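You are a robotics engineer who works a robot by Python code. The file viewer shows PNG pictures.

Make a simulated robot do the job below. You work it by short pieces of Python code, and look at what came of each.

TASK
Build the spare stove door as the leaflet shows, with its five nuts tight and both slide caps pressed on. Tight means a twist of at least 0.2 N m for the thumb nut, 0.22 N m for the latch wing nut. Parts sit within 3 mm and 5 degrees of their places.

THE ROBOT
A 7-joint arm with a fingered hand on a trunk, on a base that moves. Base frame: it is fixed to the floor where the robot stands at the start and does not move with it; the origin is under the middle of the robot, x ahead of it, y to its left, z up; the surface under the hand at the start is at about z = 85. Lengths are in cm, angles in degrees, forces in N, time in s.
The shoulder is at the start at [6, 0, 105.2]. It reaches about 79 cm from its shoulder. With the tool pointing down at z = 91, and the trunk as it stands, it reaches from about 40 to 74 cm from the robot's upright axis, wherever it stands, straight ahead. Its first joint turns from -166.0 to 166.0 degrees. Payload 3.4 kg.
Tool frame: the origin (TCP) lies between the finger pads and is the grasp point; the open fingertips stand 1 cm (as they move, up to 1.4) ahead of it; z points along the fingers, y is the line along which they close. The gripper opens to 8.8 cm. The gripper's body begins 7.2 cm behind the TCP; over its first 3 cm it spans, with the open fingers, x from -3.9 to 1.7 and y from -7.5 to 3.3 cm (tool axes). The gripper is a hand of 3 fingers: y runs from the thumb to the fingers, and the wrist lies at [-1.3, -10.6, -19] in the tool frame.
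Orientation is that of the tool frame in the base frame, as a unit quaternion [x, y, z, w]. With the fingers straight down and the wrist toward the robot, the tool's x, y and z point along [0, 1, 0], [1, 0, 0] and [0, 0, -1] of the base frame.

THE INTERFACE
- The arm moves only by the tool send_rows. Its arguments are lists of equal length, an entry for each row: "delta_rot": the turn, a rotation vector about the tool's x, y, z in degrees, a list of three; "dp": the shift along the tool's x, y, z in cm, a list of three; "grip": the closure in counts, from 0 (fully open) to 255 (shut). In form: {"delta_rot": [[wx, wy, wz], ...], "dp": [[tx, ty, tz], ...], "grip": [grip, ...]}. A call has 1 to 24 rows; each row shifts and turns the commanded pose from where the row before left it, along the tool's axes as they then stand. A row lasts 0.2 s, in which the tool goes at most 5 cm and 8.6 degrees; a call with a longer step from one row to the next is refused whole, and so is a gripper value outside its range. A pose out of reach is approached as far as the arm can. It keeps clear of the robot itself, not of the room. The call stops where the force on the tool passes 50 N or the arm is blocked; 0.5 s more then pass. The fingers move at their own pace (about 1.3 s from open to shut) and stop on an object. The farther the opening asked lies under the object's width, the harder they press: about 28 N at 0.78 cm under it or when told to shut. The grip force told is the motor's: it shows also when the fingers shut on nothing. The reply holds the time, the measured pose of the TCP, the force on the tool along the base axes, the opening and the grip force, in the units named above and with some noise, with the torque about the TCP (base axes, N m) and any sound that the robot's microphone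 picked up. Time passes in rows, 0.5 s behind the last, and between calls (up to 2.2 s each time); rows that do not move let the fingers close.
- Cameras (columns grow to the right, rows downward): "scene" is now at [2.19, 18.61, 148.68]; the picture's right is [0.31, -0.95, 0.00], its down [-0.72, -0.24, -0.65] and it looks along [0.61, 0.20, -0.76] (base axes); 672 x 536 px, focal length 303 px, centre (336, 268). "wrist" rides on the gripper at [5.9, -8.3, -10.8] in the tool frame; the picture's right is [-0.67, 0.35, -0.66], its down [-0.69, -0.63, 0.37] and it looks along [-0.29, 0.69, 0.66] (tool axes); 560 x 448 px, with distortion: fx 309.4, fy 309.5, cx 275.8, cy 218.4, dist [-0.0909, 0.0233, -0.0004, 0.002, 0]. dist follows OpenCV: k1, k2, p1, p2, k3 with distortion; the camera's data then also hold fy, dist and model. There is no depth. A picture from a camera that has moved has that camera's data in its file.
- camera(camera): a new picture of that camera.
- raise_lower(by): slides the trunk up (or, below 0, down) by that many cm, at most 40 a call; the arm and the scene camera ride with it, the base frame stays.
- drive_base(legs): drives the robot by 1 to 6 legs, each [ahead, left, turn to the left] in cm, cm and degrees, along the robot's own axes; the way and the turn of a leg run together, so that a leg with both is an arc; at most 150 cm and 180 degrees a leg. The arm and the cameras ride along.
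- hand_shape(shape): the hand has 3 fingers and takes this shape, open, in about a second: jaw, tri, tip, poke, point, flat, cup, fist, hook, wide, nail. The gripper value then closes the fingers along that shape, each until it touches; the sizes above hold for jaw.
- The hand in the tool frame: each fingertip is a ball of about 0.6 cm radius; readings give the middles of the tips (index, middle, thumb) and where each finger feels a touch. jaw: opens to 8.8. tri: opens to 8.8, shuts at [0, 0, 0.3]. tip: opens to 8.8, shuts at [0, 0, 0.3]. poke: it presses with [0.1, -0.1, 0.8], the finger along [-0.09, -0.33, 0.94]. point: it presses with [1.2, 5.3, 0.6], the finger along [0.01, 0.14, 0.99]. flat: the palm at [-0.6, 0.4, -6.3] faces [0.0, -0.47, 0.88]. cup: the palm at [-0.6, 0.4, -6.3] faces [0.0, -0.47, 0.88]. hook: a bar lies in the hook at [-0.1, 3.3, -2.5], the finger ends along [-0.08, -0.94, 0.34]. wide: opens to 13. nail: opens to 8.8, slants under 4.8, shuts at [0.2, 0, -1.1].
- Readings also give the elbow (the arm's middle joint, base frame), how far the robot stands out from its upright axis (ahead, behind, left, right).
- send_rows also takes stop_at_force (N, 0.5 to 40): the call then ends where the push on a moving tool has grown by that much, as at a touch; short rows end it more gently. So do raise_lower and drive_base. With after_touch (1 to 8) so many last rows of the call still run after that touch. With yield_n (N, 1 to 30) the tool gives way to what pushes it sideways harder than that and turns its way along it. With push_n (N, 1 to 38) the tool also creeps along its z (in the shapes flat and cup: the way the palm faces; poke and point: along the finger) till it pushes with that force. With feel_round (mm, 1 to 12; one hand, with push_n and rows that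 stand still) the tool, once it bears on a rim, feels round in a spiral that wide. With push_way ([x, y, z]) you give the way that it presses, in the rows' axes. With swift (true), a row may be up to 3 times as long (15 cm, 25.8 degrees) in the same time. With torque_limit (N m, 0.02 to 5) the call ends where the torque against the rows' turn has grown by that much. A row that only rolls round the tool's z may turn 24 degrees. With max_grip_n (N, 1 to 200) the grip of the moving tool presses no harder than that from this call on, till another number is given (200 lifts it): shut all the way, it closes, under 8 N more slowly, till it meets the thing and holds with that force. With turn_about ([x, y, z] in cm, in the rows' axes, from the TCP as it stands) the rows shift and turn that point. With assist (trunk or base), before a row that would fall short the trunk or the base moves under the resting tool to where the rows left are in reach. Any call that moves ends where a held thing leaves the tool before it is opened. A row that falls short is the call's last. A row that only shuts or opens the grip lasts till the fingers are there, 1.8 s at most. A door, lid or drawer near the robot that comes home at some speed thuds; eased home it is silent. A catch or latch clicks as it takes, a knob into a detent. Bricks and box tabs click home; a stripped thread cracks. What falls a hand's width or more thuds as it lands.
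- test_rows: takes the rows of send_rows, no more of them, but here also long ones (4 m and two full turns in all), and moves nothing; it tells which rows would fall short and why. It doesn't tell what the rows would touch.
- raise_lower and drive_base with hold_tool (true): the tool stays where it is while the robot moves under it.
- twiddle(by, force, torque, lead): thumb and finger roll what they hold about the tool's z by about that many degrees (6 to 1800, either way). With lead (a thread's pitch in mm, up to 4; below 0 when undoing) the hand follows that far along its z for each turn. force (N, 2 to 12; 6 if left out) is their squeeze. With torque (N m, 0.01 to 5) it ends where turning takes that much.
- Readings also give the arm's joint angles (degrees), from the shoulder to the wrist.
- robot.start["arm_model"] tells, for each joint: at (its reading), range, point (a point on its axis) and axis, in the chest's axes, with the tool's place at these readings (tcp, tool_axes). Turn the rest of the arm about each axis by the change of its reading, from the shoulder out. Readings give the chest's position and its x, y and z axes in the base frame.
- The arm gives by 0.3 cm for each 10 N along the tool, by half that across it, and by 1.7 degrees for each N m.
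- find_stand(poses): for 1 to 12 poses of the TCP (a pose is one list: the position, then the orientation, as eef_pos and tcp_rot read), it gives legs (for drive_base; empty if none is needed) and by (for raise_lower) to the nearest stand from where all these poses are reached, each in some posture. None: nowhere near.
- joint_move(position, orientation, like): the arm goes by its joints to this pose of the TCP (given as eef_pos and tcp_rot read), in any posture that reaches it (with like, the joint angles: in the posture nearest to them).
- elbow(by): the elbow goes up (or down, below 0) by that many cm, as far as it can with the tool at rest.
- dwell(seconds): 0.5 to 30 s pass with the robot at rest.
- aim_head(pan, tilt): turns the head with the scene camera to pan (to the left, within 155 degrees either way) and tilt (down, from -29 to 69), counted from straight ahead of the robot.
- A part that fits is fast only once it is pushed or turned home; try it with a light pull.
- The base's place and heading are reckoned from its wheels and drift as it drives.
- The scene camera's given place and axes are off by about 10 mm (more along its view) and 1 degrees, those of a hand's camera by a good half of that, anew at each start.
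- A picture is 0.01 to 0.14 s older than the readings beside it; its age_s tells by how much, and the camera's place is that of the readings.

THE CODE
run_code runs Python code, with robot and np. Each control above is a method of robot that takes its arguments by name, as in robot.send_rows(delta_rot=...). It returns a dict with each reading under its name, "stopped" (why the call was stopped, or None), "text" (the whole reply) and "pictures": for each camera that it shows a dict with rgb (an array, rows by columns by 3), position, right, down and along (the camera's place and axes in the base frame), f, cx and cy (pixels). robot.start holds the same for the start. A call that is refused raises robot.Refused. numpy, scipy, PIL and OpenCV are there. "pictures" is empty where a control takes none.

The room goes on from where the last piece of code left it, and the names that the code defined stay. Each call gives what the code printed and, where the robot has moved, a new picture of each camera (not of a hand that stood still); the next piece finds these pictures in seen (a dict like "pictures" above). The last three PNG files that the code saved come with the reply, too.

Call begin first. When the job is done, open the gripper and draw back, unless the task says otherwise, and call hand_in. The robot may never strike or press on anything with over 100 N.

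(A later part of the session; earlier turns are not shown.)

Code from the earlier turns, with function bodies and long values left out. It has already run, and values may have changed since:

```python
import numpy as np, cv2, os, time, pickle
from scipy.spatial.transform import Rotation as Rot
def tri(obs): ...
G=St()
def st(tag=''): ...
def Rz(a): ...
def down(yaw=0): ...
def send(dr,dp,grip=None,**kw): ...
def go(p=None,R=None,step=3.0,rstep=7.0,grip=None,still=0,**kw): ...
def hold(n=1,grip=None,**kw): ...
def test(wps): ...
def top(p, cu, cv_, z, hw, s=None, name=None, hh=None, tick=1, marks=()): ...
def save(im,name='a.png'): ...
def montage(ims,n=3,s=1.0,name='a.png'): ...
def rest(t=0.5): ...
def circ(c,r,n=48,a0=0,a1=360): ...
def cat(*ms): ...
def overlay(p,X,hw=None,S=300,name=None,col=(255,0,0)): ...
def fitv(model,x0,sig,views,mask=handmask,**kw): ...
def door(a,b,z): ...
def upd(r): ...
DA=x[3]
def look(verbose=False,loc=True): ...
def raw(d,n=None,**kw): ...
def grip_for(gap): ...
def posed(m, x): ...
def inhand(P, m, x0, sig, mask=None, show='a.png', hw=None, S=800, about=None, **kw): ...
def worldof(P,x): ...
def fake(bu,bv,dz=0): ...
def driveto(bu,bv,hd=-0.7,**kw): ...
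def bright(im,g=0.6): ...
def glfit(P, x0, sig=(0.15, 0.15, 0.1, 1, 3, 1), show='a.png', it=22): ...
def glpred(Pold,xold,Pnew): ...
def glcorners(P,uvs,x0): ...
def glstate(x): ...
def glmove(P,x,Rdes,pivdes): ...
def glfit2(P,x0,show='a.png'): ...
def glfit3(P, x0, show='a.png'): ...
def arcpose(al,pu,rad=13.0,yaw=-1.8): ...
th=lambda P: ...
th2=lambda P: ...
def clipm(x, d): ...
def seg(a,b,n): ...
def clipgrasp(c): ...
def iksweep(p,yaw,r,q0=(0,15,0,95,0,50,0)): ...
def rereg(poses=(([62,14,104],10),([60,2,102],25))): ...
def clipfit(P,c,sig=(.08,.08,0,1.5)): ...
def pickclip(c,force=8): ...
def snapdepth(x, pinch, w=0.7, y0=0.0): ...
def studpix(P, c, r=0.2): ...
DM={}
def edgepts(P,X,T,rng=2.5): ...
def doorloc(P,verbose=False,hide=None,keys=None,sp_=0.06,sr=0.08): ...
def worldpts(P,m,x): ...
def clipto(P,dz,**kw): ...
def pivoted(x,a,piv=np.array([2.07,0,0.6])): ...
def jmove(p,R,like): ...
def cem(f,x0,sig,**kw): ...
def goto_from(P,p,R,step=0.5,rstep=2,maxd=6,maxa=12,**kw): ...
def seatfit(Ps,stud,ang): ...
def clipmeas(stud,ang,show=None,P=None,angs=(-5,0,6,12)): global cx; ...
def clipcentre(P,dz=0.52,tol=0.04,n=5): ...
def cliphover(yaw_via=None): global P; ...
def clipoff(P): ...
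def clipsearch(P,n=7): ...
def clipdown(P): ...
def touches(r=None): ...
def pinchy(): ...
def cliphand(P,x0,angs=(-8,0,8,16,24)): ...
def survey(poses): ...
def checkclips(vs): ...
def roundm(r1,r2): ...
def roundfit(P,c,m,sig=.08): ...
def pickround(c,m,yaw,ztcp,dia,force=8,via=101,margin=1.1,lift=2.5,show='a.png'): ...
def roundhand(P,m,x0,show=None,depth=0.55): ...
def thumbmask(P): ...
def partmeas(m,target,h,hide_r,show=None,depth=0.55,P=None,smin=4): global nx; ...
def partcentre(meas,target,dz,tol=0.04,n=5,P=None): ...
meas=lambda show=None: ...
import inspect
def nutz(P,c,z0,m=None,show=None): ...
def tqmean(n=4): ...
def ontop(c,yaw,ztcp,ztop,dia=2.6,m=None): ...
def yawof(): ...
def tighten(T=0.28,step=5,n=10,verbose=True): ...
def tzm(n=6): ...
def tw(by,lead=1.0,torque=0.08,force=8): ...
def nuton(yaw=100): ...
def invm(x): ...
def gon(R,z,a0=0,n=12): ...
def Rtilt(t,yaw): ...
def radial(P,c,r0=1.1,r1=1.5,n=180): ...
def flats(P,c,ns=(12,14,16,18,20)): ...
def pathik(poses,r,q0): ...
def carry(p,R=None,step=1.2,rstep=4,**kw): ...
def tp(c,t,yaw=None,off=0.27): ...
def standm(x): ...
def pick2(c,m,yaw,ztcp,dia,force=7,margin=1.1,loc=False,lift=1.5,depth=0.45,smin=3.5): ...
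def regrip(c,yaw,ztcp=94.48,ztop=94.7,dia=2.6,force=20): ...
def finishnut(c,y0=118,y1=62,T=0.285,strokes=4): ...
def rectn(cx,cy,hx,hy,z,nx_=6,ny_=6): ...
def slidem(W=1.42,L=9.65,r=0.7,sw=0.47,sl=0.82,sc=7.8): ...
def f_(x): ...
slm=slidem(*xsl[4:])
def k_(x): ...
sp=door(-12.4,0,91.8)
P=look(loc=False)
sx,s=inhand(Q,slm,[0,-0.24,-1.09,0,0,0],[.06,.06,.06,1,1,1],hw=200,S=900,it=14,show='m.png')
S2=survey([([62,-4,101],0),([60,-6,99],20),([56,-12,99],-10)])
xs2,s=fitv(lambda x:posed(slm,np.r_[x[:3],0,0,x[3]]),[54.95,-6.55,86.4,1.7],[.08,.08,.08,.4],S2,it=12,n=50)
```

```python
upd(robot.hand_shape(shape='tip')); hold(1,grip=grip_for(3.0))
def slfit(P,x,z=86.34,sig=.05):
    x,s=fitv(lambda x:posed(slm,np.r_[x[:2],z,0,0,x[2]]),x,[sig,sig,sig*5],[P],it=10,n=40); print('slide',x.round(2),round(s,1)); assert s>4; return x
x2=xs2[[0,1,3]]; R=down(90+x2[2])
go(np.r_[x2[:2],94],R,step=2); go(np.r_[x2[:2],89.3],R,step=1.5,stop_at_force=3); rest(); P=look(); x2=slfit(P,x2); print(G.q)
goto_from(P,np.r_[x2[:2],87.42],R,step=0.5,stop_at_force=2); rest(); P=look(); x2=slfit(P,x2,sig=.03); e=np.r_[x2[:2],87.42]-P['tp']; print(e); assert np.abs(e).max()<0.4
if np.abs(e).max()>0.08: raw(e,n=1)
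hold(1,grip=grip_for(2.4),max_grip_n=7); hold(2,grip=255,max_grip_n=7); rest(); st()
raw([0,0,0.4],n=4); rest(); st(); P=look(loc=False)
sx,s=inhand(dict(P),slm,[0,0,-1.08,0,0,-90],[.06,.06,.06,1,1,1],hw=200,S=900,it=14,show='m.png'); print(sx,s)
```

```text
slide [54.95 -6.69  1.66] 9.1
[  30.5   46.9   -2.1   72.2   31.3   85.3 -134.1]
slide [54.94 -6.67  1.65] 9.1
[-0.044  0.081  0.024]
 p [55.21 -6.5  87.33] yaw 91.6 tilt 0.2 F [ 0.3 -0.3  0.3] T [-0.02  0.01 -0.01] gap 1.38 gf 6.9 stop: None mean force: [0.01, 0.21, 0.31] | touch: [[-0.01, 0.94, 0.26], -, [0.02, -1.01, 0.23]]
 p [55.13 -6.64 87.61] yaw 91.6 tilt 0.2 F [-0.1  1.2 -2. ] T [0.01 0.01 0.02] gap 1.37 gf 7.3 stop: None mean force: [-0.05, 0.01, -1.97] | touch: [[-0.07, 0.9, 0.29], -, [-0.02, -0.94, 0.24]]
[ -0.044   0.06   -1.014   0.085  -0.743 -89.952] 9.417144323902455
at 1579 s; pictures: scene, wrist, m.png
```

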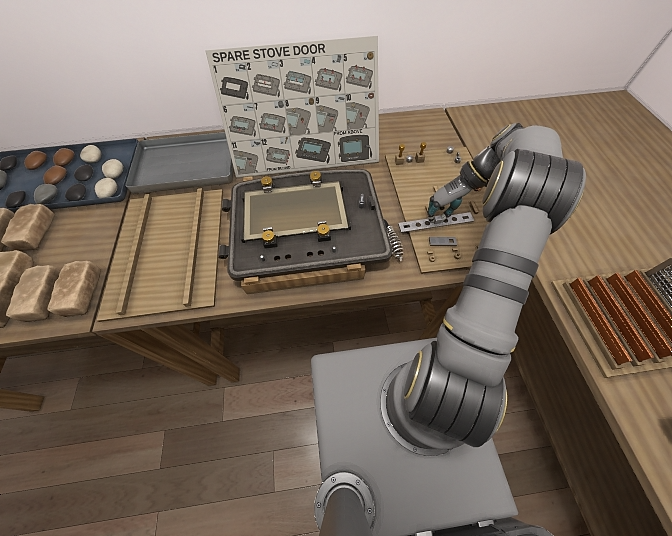

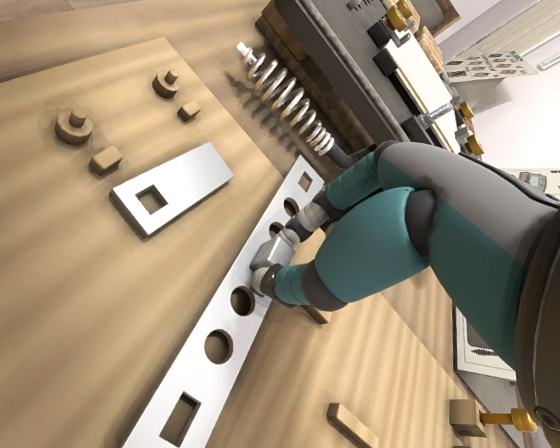

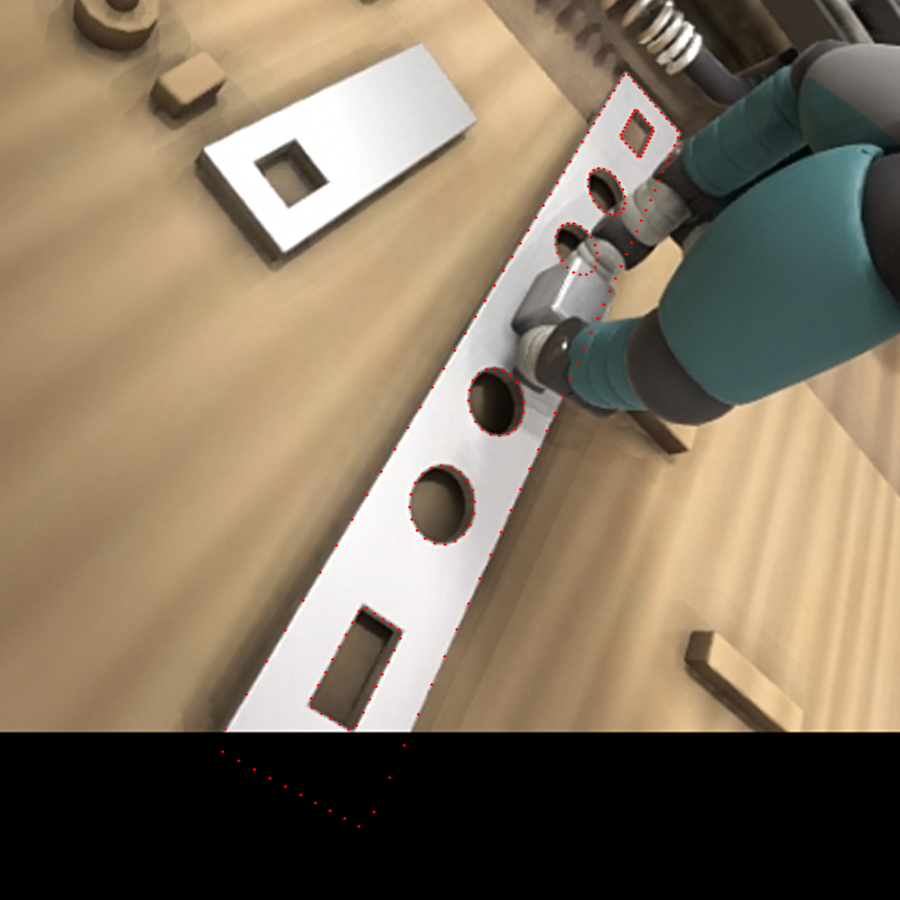

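```python
def slhand(show=None):
    global sx
    rest(); P=look(loc=False); sx,s=inhand(dict(P),slm,sx,[.04,.04,.04,1,1,1],hw=200,S=900,it=12,show=show); print('hand',sx.round(2),round(s,1),'F',G.fm.round(1),'gap',G.gap,G.r['finger_force']); return P
carry([53.7,-10.5,87.9],down(90),step=0.6); slhand()
for k in range(2):
    carry([53.7,-5,87.9],down(90),step=1.2); carry([53.7,-12,87.9],down(90),step=1.2); slhand()
for k in range(2):
    carry([53.7,-12,89.2],down(90),step=0.7); carry([53.7,-12,87.9],down(90),step=0.7); slhand()
rest(5); P=slhand('m.png')
```

```text
hand [ -0.05   0.06  -1.01  -0.02  -0.74 -89.98] 9.8 F [-0.2 -0.2 -1.3] gap 1.37 7.5
hand [ -0.04   0.05  -1.03  -0.24  -0.93 -89.9 ] 9.4 F [-0.1  0.2 -1.6] gap 1.37 6.9
hand [  0.01   0.04  -1.04  -3.22   1.16 -90.61] 9.2 F [ 0.1 -0.3 -1.1] gap 1.39 7.1
hand [ -0.02   0.01  -1.03  -2.73   0.81 -89.38] 9.1 F [-0.6  0.1 -1.2] gap 1.35 7.1
hand [ -0.02   0.01  -1.03  -3.16   0.41 -89.36] 9.1 F [ 0.1  0.  -1.4] gap 1.35 7.3
hand [ -0.04   0.09  -1.06  -2.37  -0.05 -90.05] 9.5 F [ 0.6  0.1 -1.7] gap 1.37 7.1
at 1599 s; pictures: scene, wrist, m.png
```

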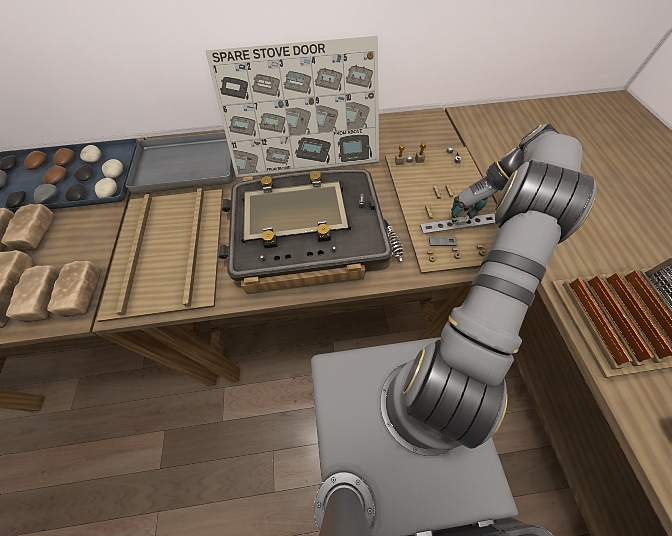

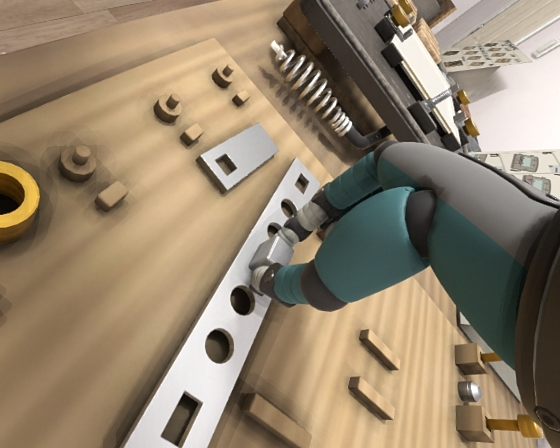

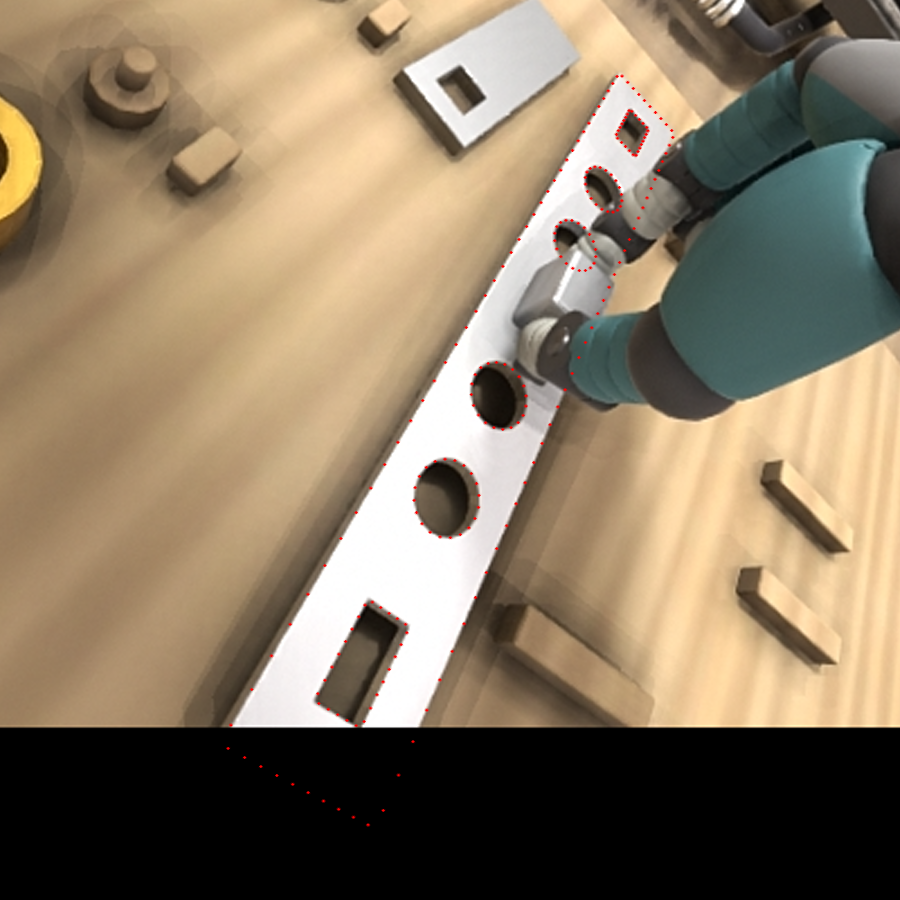

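```python
Rs=down(90+DA)
print(test([(np.array([53.7,-9,90.]),Rs),(np.array([48,-7,95.5]),Rs),(np.array([sp[0],10,95.4]),Rs),(np.r_[sp[:2],95.3],Rs),(np.r_[sp[:2],92.8],Rs)]))
carry([53.7,-10,90],Rs,step=0.8); carry([48,-7,95.6],Rs,step=1.0); carry([sp[0],10,95.5],Rs,step=1.2); carry(np.r_[sp[:2],95.4],Rs,step=1.2); st(); print(G.q)
DM['nuts']=cat(*[cat(circ(door(a*8.41,b*6,94.7),1.28,32),circ(door(a*8.41,b*6,94.7),0.3,10)) for a in(1,-1) for b in(1,-1)])
pegs=[door(-12.4,-7.8,92.72),door(-12.4,7.8,92.72)]
def slmeas(show=None):
    global sx
    rest(); P=look(loc=False); x,s=inhand(dict(P),slm,sx,[.04,.04,.04,1,1,1],hw=200,S=900,it=12,show=None); assert s>5 and touches()[2] is not None,s; sx=x
    pw,Rw=worldof(P,sx); box=np.array([[a*1.45,b*9.65,c] for a in(1,-1) for b in(1,-1) for c in(0,-.4)])@Rw.T+pw
    X=doorloc(P,hide=box); pw,Rw=worldof(P,sx); P['pw']=pw;P['Rw']=Rw
    e=Rot.from_matrix(Rz(DA).T@Rw).as_euler('ZYX',degrees=True)
    print('hand',sx.round(2),'%.1f'%s,'| ypr',e.round(2),'slots(bottom)-pegs',[(pw+Rw@[0,y,-0.38]-p).round(2) for y,p in zip((-7.8,7.8),pegs)],'F',G.fm.round(1),'loc',P['dx'][:3].round(2))
    if show: save(overlay(P,np.vstack([X,worldpts(P,slm,sx)]+[circ(p,0.37,16)[0] for p in pegs]),S=1000,hw=250),show)
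    return P
P=slmeas('m.png')
```

```text
every row is in reach
fingertips at the last pose, as now bent (base frame): [[32.7, 44.5, 92.3], [33.9, 43.4, 97.6], [33.6, 42.1, 92.5]]
 p [47.17 27.96 95.36] yaw 89.4 tilt 0.1 F [-0.1  0.6 -1. ] T [ 0.02 -0.04  0.01] gap 1.47 gf 7.2 stop: None touch: [[0.11, 0.91, 0.31], -, [0.02, -0.85, 0.32]]
[   5.4   10.8   19.8  116.5   42.5   52.1 -102.8]
hand [ -0.04   0.04  -1.09  -2.03  -2.47 -88.76] 9.5 | ypr [ 1.49 -2.78  0.24] slots(bottom)-pegs [array([-0.  , -0.37,  1.1 ]), array([-0.41, -0.37,  1.16])] F [ 0.  -0.1 -1.5] loc [-0.07 -0.07 -0.03]
at 1611 s; pictures: scene, wrist, m.png
```

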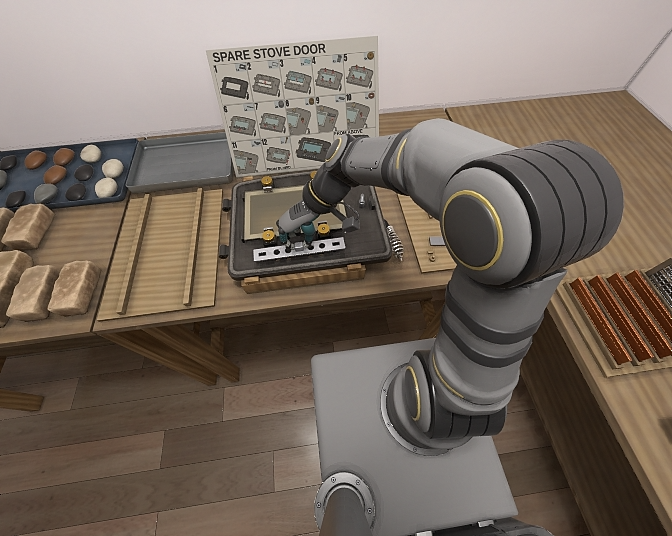

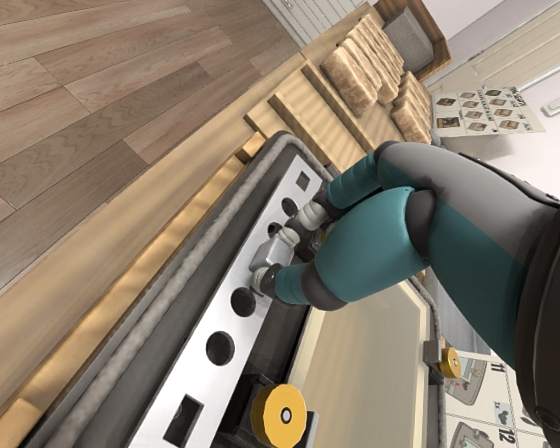

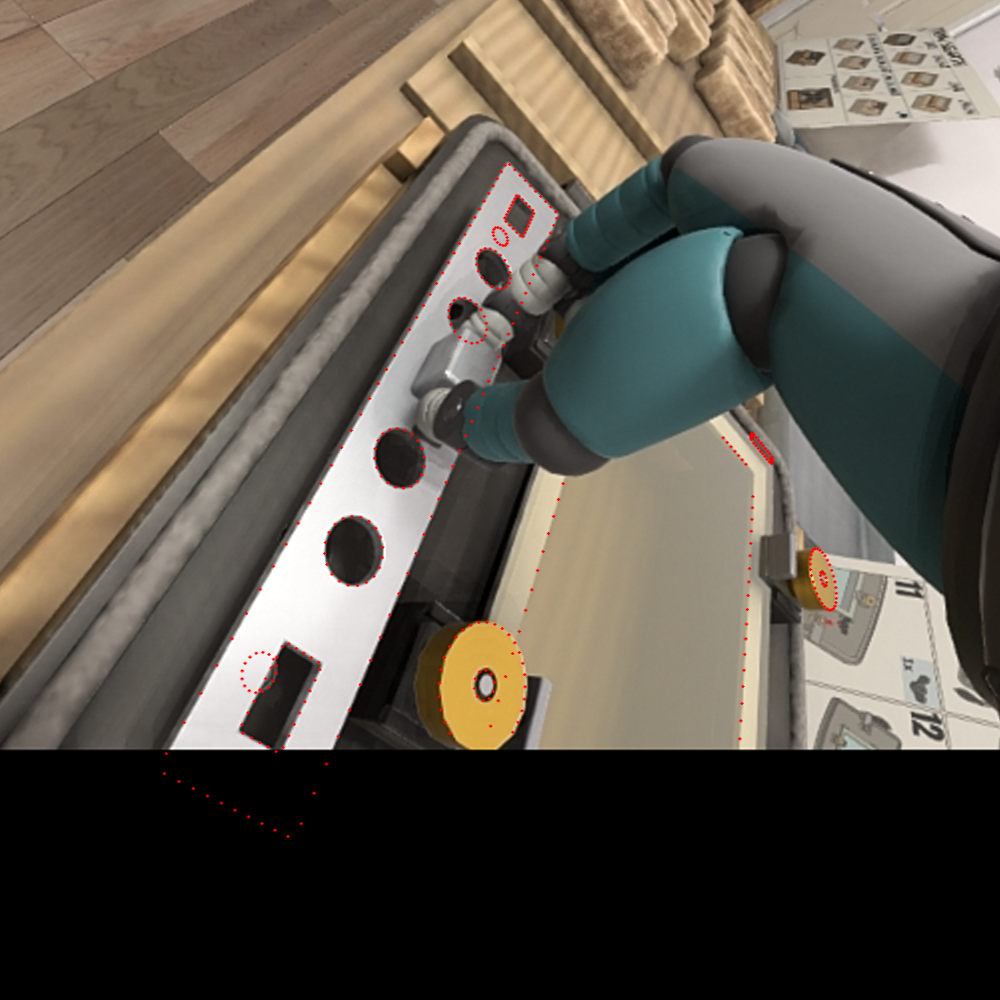

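```python
def slalign(P,dz,gain=1.0,**kw):
    e=Rot.from_matrix(Rz(DA).T@P['Rw']).as_euler('ZYX',degrees=True); bot=P['pw']+P['Rw']@[0,0,-0.38]
    d=np.r_[sp[:2],92.72+dz]-bot; assert np.abs(d[:2]).max()<0.8 and abs(e[0])<5
    d[:2]*=gain; a=-e[0]*gain
    n=max(2,int(abs(d[2])/0.2)+1)
    send([(G.R.T@[0,0,a/n]).tolist()]*n,[(G.R.T@d/n).tolist()]*n,stop_at_force=2.5,**kw)
P=slalign(P,0.25) or slmeas()
for k in range(3):
    e=Rot.from_matrix(Rz(DA).T@P['Rw']).as_euler('ZYX',degrees=True); bot=P['pw']+P['Rw']@[0,0,-0.38]
    if abs(e[0])<0.35 and np.abs(bot[:2]-sp[:2]).max()<0.06: break
    slalign(P,0.2); P=slmeas()
P=slmeas('m.png')
```

```text
hand [ -0.13   0.19  -1.23  -2.56  -2.33 -88.03] 7.1 | ypr [ 0.51 -3.05 -0.42] slots(bottom)-pegs [array([-0.09, -0.09,  0.19]), array([-0.23, -0.09,  0.08])] F [-0.  -0.1 -1.3] loc [-0.05 -0.05 -0.05]
hand [ -0.15   0.27  -1.35   0.17   0.46 -86.87] 7.5 | ypr [ 1.21  0.4  -0.39] slots(bottom)-pegs [array([0.11, 0.03, 0.02]), array([-0.22,  0.03, -0.08])] F [-0.5 -0.1 -1.3] loc [-0.04 -0.08 -0.01]
hand [ -0.11   0.18  -1.47  -0.86  -0.91 -84.75] 7.8 | ypr [ 2.24 -1.12 -0.32] slots(bottom)-pegs [array([0.42, 0.03, 0.03]), array([-0.18,  0.03, -0.06])] F [-0.1 -0.1 -1.2] loc [-0.03 -0.1   0.04]
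hand [ -0.15   0.11  -1.6   -3.48   0.46 -84.74] 9.7 | ypr [ 0.23 -1.79 -3.03] slots(bottom)-pegs [array([ 0.05, -0.03,  0.54]), array([ 0.01, -0.06, -0.28])] F [-0.1  0.3 -1.7] loc [-0.01 -0.06 -0.03]
hand [ -0.07   0.12  -1.71  -3.89   1.83 -84.7 ] 9.4 | ypr [ 0.24 -1.12 -4.14] slots(bottom)-pegs [array([0.06, 0.04, 0.59]), array([ 0.01, -0.  , -0.54])] F [-0.5 -0.2 -1.6] loc [-0.02 -0.06 -0.02]
at 1617 s; pictures: scene, wrist, m.png
```

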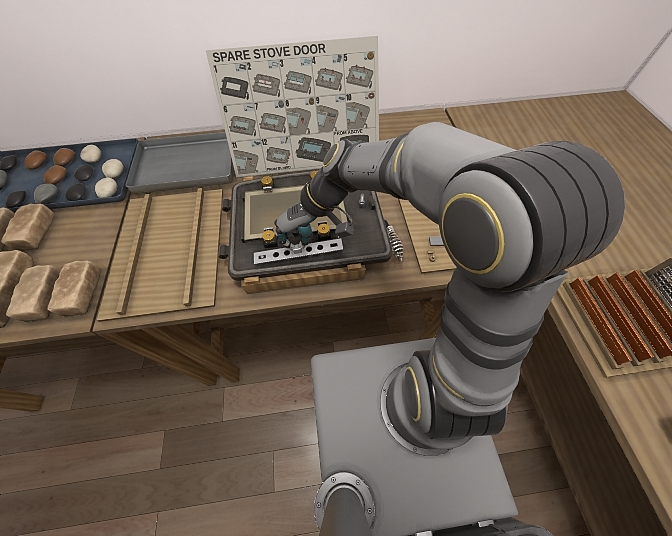

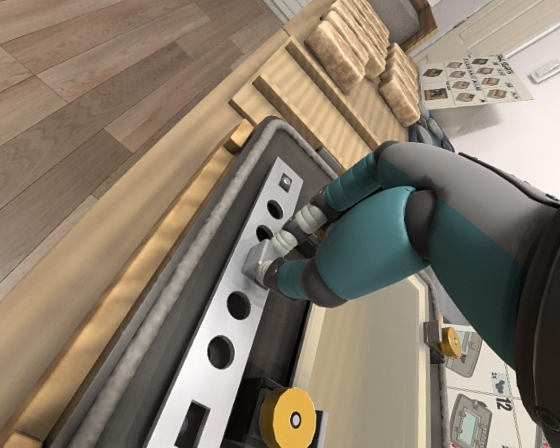

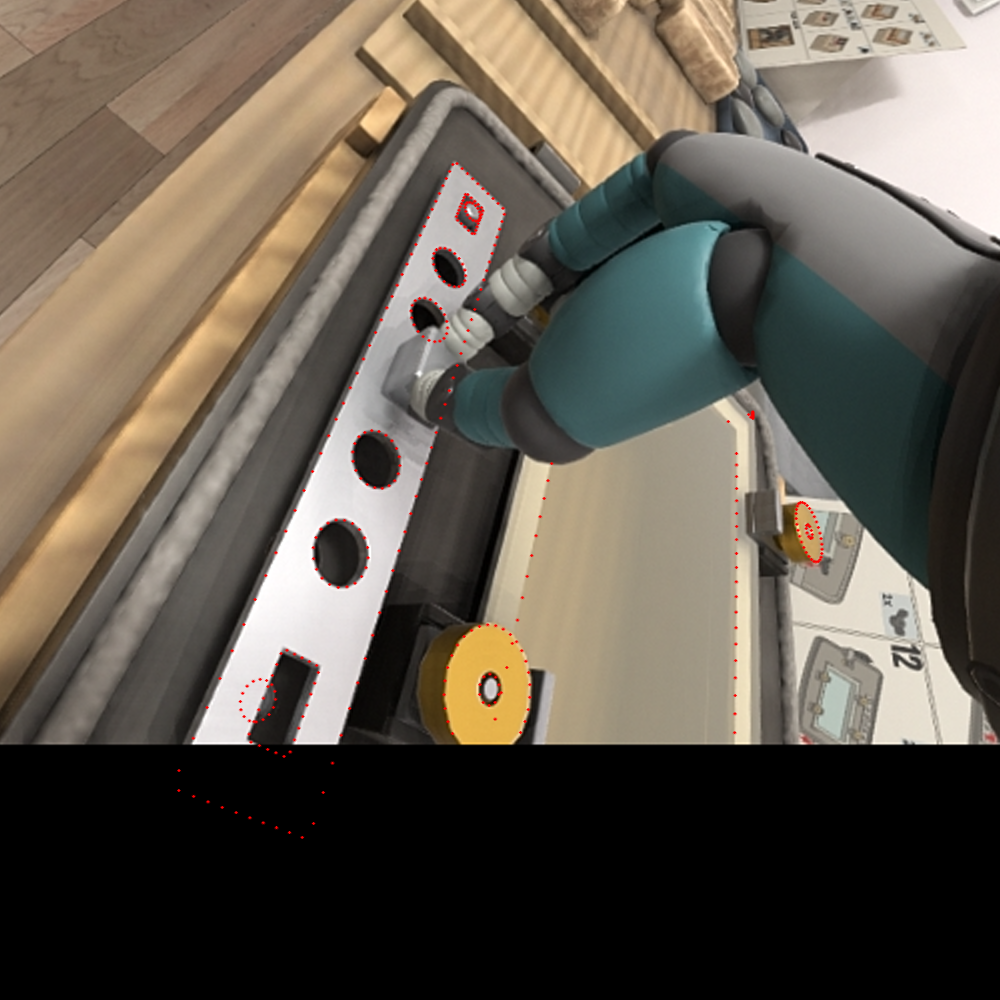

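```python
raw([-0.03,0,-1.35],n=7,stop_at_force=3); st(); print(G.r.get('heard'))
rest(); P=look(loc=False)
def slworld(P,x0,show='m.png'):
    x,s=fitv(lambda x:posed(slm,x),x0,[.06,.06,.1,1,1,.5],[P],it=14,n=60)
    e=Rot.from_matrix(Rz(DA).T@Rot.from_rotvec(np.radians(x[3:])).as_matrix()).as_euler('ZYX',degrees=True)
    print('slide',(x[:3]-np.r_[sp[:2],0]).round(2),e.round(2),round(s,1))
    if show: save(overlay(P,np.vstack([posed(slm,x)[0]]+[circ(p,0.3,16)[0] for p in pegs]),S=1000,hw=250),show)
    return x
doorloc(P,keys=['nuts','gask','stops','spin'])
xw=slworld(P,np.r_[sp[:2],91.8,0,0,DA])
```

```text
p [47.51 28.49 93.64] yaw 83.7 tilt 0.4 F [ 0.2 -0.3 -1.3] T [ 0.03  0.04 -0.01] gap 0.97 gf 7.5 stop: None touch: [[0.1, 0.88, 0.25], -, [-0.03, -0.93, 0.19]]
None
slide [ 0.04  0.14 91.83] [-0.36 -0.31  0.  ] 9.1
at 1619 s; pictures: scene, wrist, m.png
```

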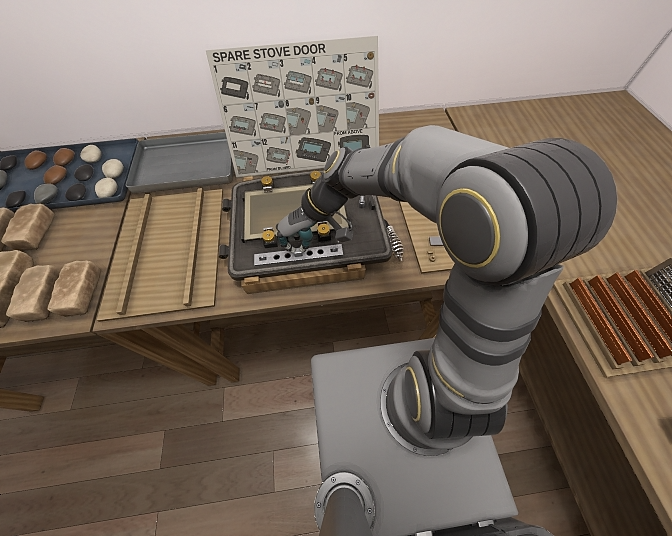

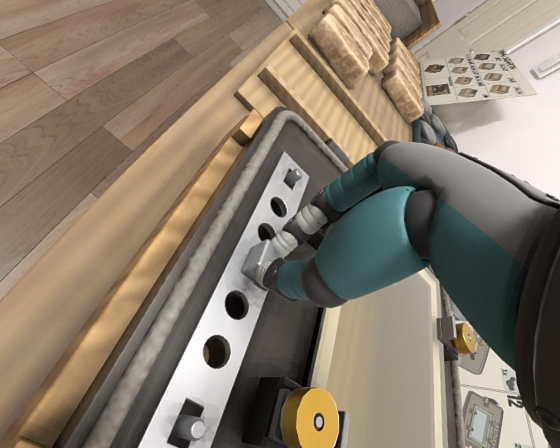

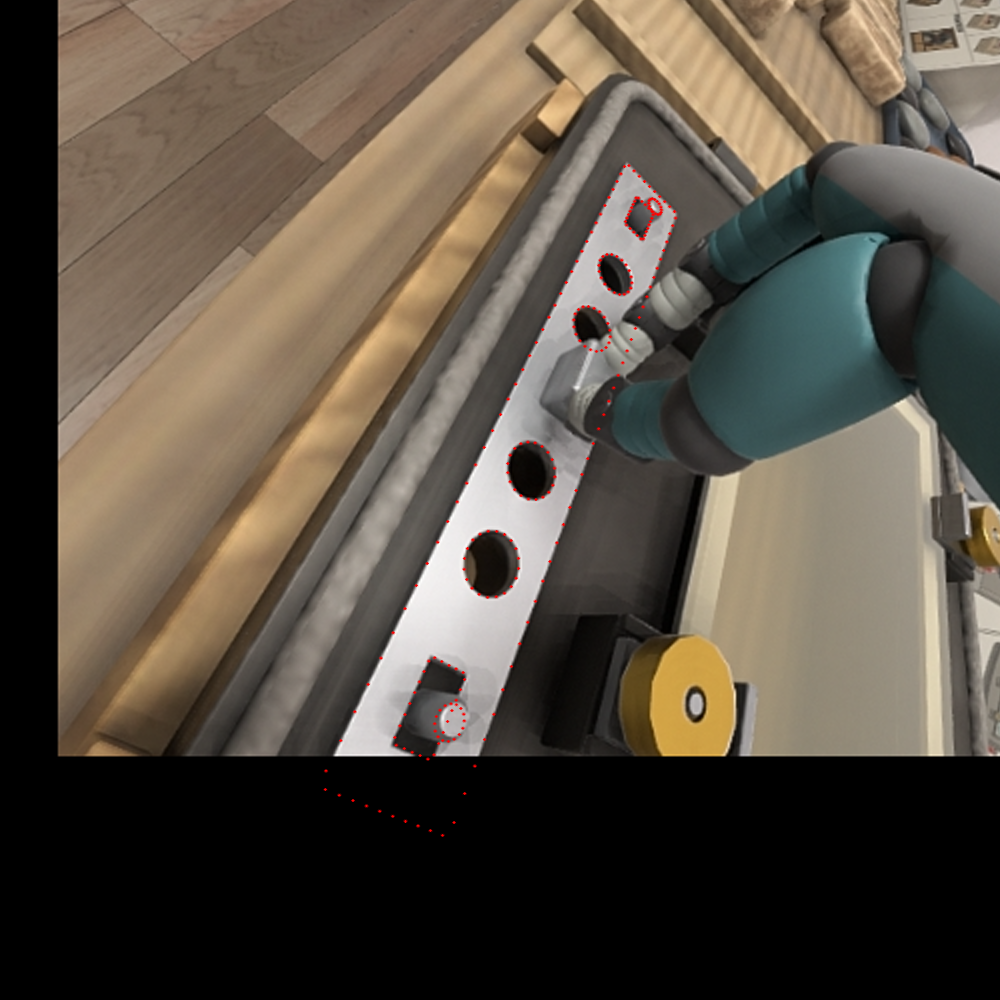

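```python
raw([0,-0.1,-0.15],n=3,stop_at_force=3); rest(); st()
hold(2,grip=grip_for(3.0)); raw([0,0,3],n=4); rest(); P=look(loc=False)
DMold=dict(DM); del DM['holes']
doorloc(P,verbose=True); xw=slworld(P,xw,None)
go([48,27,99],down(30)); rest(); P=look(loc=False); doorloc(P,verbose=True); xw=slworld(P,xw)
```

```text
p [47.57 28.3  93.51] yaw 83.7 tilt 0.4 F [-0.3  1.2 -1. ] T [-0.01  0.04  0.01] gap 0.97 gf 6.7 stop: None mean force: [-0.87, -0.18, -0.53] | touch: [[0.14, 0.87, 0.34], -, [0.08, -0.93, 0.2]]
doorloc 92 36 [-0.023 -0.08   0.01  -0.021 -0.015  0.01 ] edge med 0.37
slide [ 0.02  0.06 91.89] [-0.18  0.45 -0.31] 9.6
doorloc 240 115 [-0.012 -0.015 -0.032 -0.017  0.049  0.008] edge med 0.23
slide [ 0.04  0.03 91.86] [-0.14 -0.26 -0.09] 9.9
at 1627 s; pictures: scene, wrist, m.png
```

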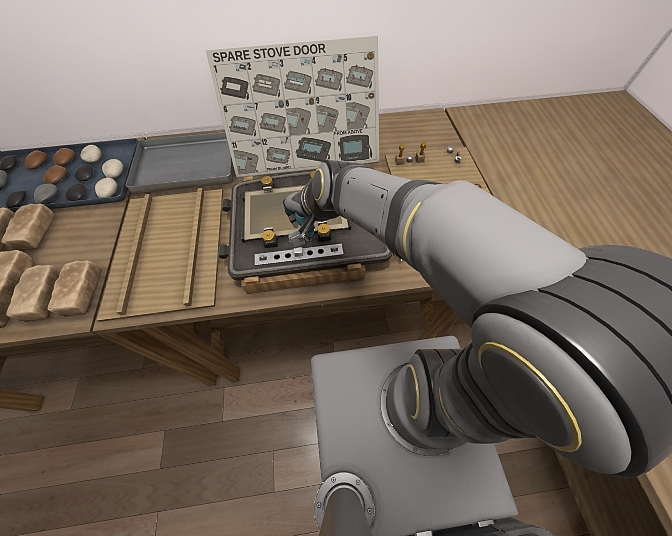

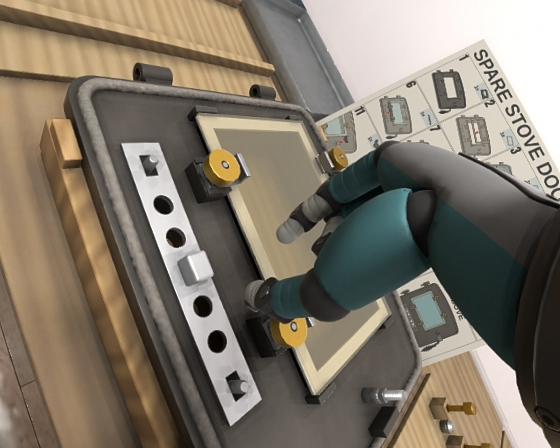

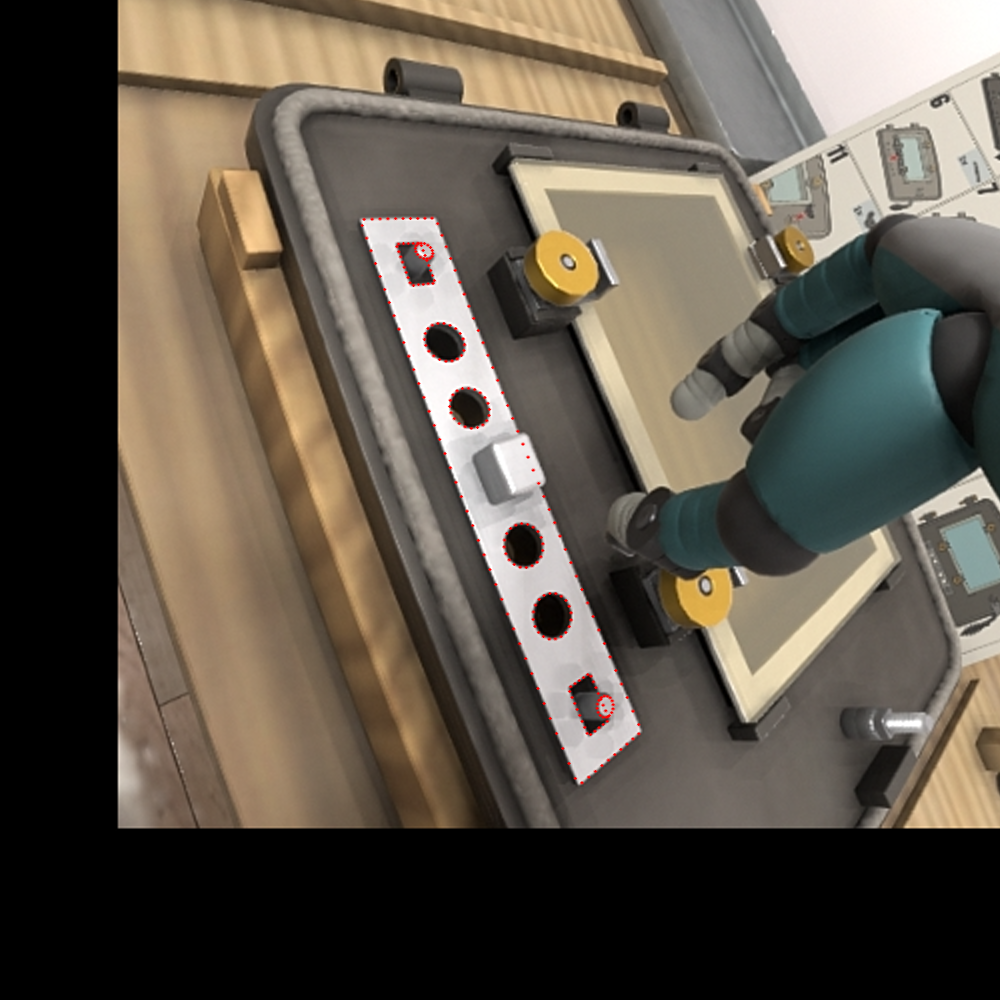

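```python
DM['slide']=posed(slm,np.r_[sp[:2]+[0.04,0.03],91.86,0,0,DA-0.14])
go([56,10,104],down(20),step=4)
driveto(16,9.6); vs=rereg()
pl=[([78,-8,100],-10),([78,-18,98],-25),([77,-12,98],20),([76,-14,97],-60)]
print(test([(np.array(p,float),down(y)) for p,y in pl]))
```

```text
base [16.402  9.77  -0.773] None 
register [ 0.029  0.027 -0.023 -0.038] n [302, 267] median px 0.28
every row is in reach
fingertips at the last pose, as now bent (base frame): [[77.5, 14.0, 96.5], [75.2, 14.9, 100.8], [74.2, 16.6, 96.6]]
at 1633 s; pictures: scene, wrist
```

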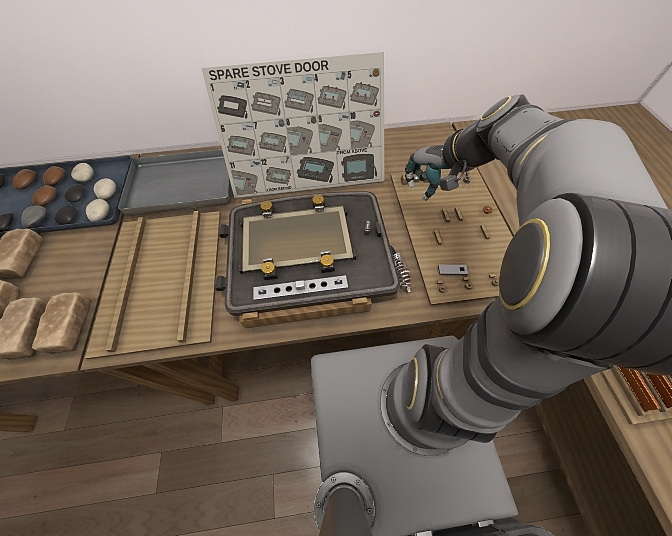

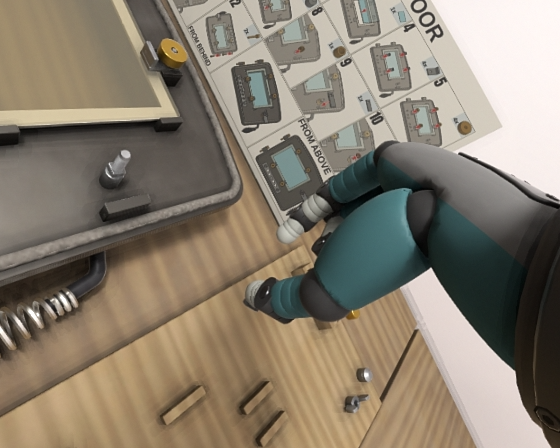

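```python
Cs=survey(pl)
c1=np.array([80.5,-19.4,87]); c2=np.array([79,-6.4,87]); w0=np.array([76.2,-20.1,87])
montage([overlay(p,circ(c,0.02,4)[0],S=470,hw=55) for c in (0.5*(c1+w0),c2+[0,0,1.5]) for p in Cs],4,1,'m.png')
```

```text
at 1643 s; pictures: scene, wrist, m.png
```

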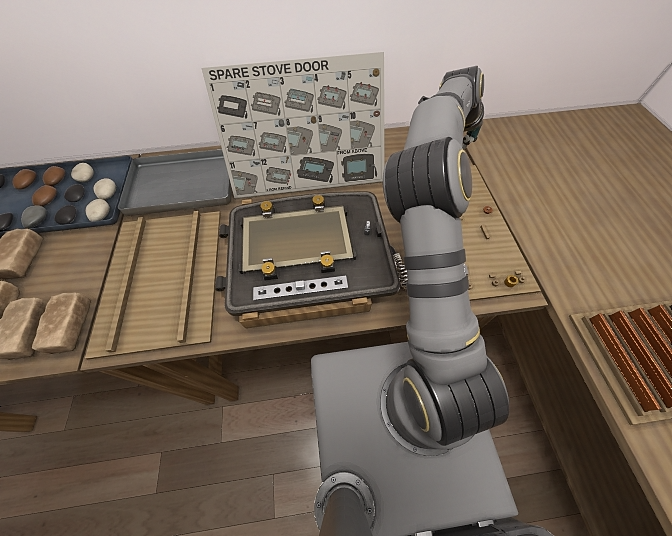

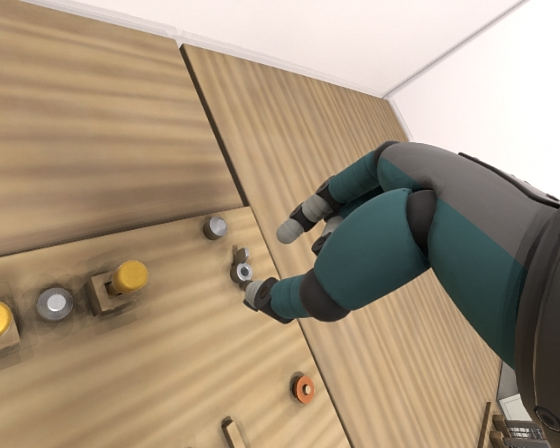

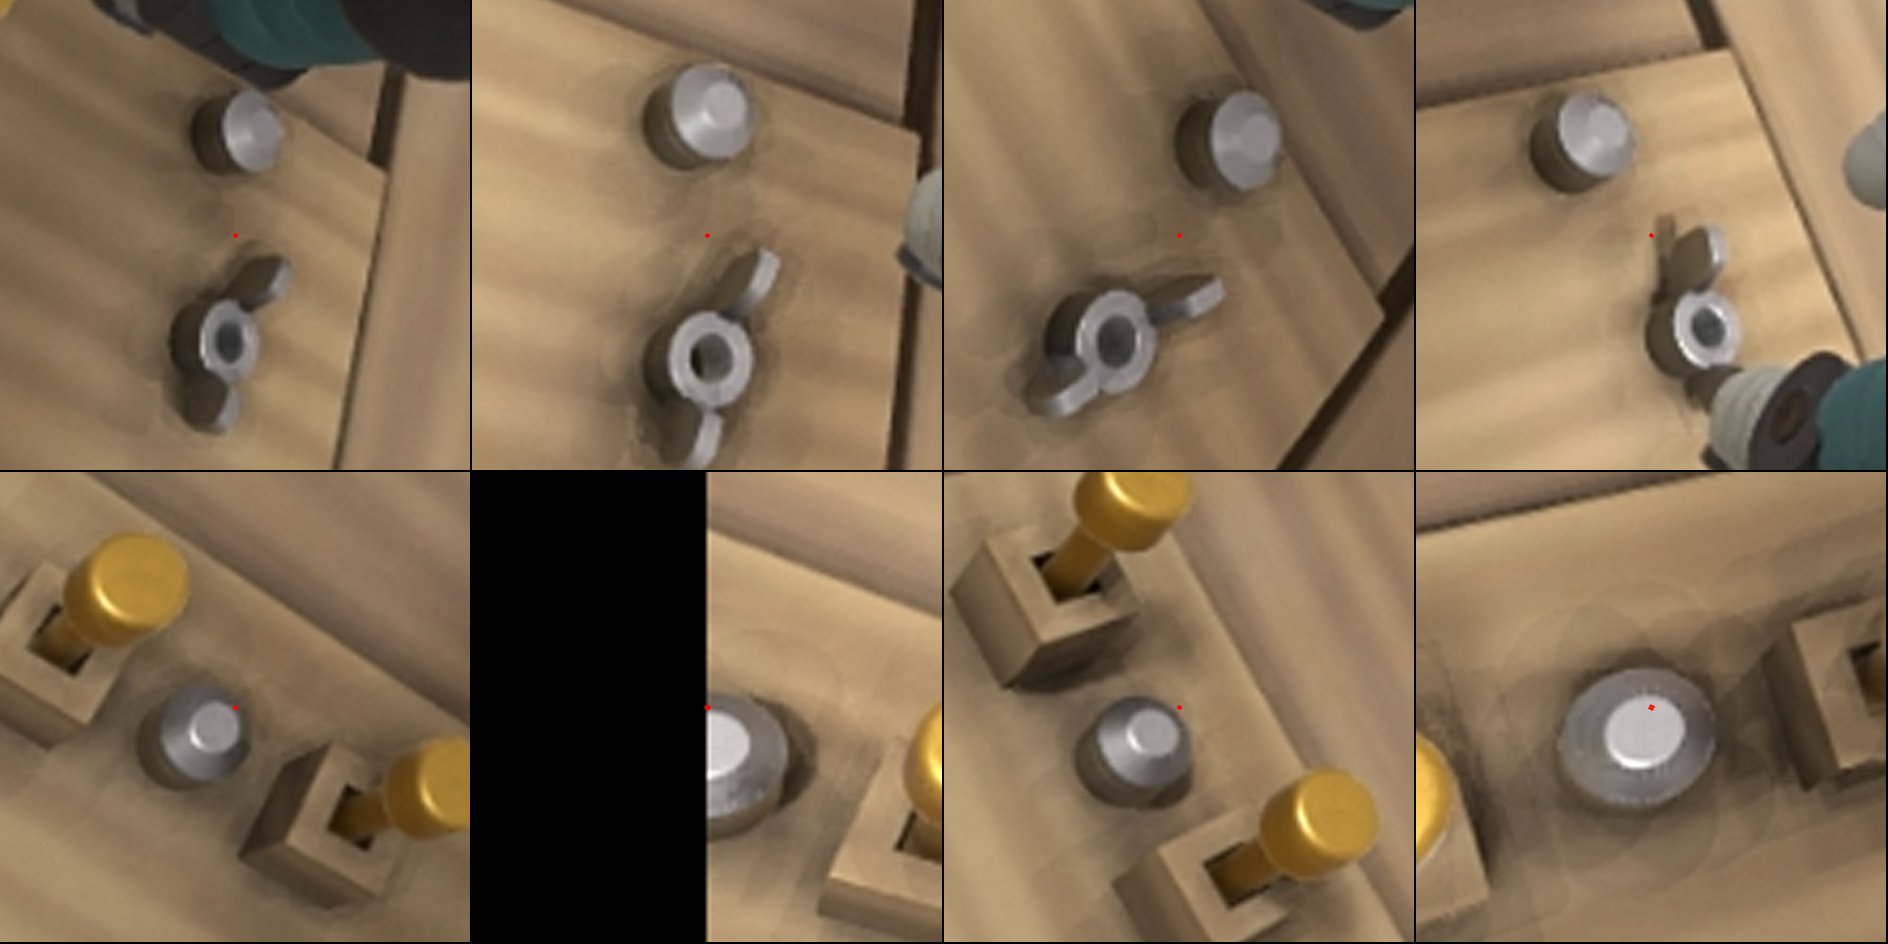

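```python
def capf(x): return cat(circ(x[:3],x[3],40),circ(x[:3]+[0,0,x[5]],x[4],20))
def init3(views,pxs): return tri(views,pxs)
res={}
for nm,c in (('cap1',[80.4,-19.4,86.9]),('cap2',[78.9,-6.3,86.9])):
    best=None
    for d in ([0,0],[.3,0],[-.3,0],[0,.3],[0,-.3]):
        x,s=fitv(capf,np.r_[c[0]+d[0],c[1]+d[1],c[2],0.85,0.42,0.3],[.12,.12,.12,.03,.03,.05],Cs,it=12,n=50)
        if best is None or s>best[1]: best=(x,s)
    res[nm]=best[0]; print(nm,best[0].round(2),round(best[1],1))
montage([overlay(p,np.vstack([capf(res[k])[0],circ(np.r_[res[k][:2],86.0],res[k][3],30)[0]]),S=470,hw=25) for k in res for p in Cs],4,1,'m.png')
```

```text
cap1 [ 80.64 -19.4   87.09   0.86   0.44   0.45] 4.9
cap2 [78.87 -6.44 87.17  0.9   0.47  0.31] 5.1
at 1643 s; pictures: m.png
```

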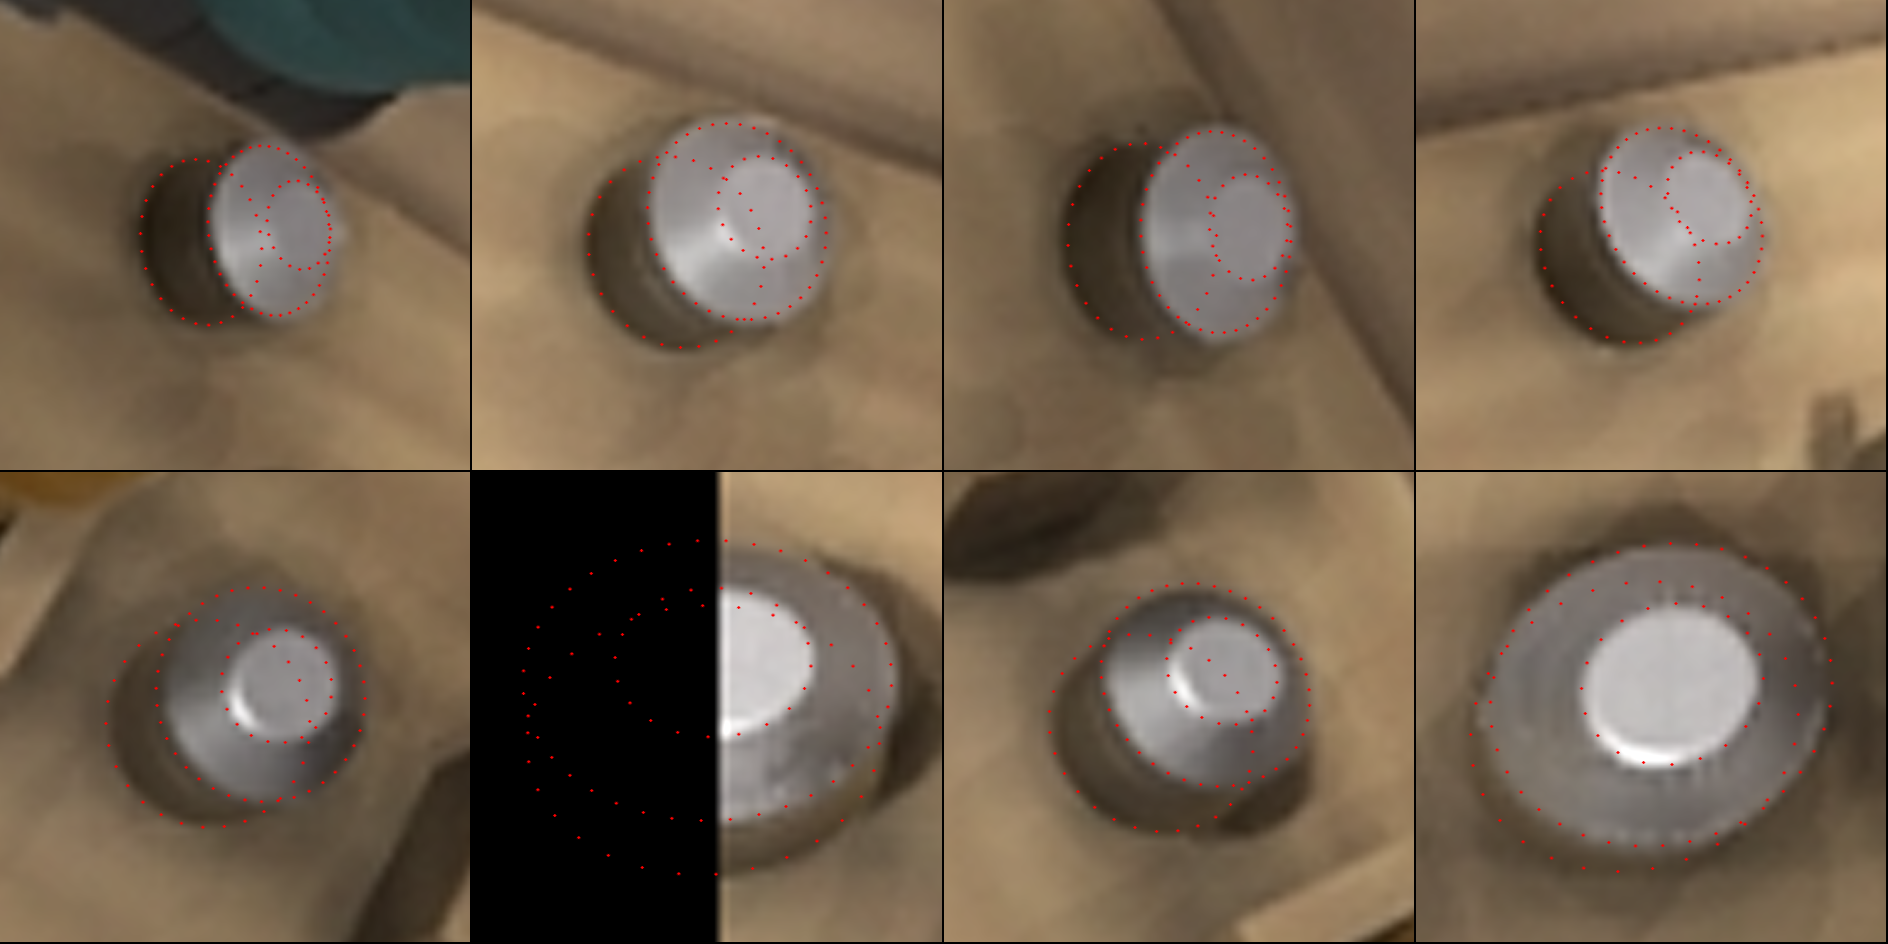

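```python
for nm,c in (('pin1',[78.7,-3.3]),('pin2',[78.5,-9.3])):
    best=None
    for z in (90.5,91,91.5,92,92.5):
        x,s=fitv(lambda x:circ(x[:3],x[3],40),np.r_[c,z,0.7],[.15,.15,.2,.04],Cs,it=12,n=50)
        if best is None or s>best[1]: best=(x,s)
    res[nm]=best[0]; print(nm,best[0].round(2),round(best[1],1))
x,s=fitv(lambda x:cat(circ(x[:3],x[3],36),circ(x[:3],x[4],20)),[76.2,-20.1,87.2,.75,.4],[.15,.15,.12,.04,.03],Cs,it=14,n=60); res['wing']=x; print('wing',x.round(2),s)
montage([overlay(p,np.vstack([circ(res[k][:3],res[k][3],30)[0] for k in('pin1','pin2')]+[circ(res['pin2'][:3]-[0,0,h],.1,2)[0] for h in (1,2,3,4,5)]),S=470,hw=90) for p in Cs]+[top(p,77.8,-19.8,87.3,4,58,None) for p in Cs],4,1,'m.png')
```

```text
pin1 [78.62 -3.39 91.64  0.71] 4.8
pin2 [78.51 -9.45 91.59  0.74] 4.7
wing [ 76.21 -20.18  87.     0.8    0.4 ] 6.636289566317371
at 1643 s; pictures: m.png
```

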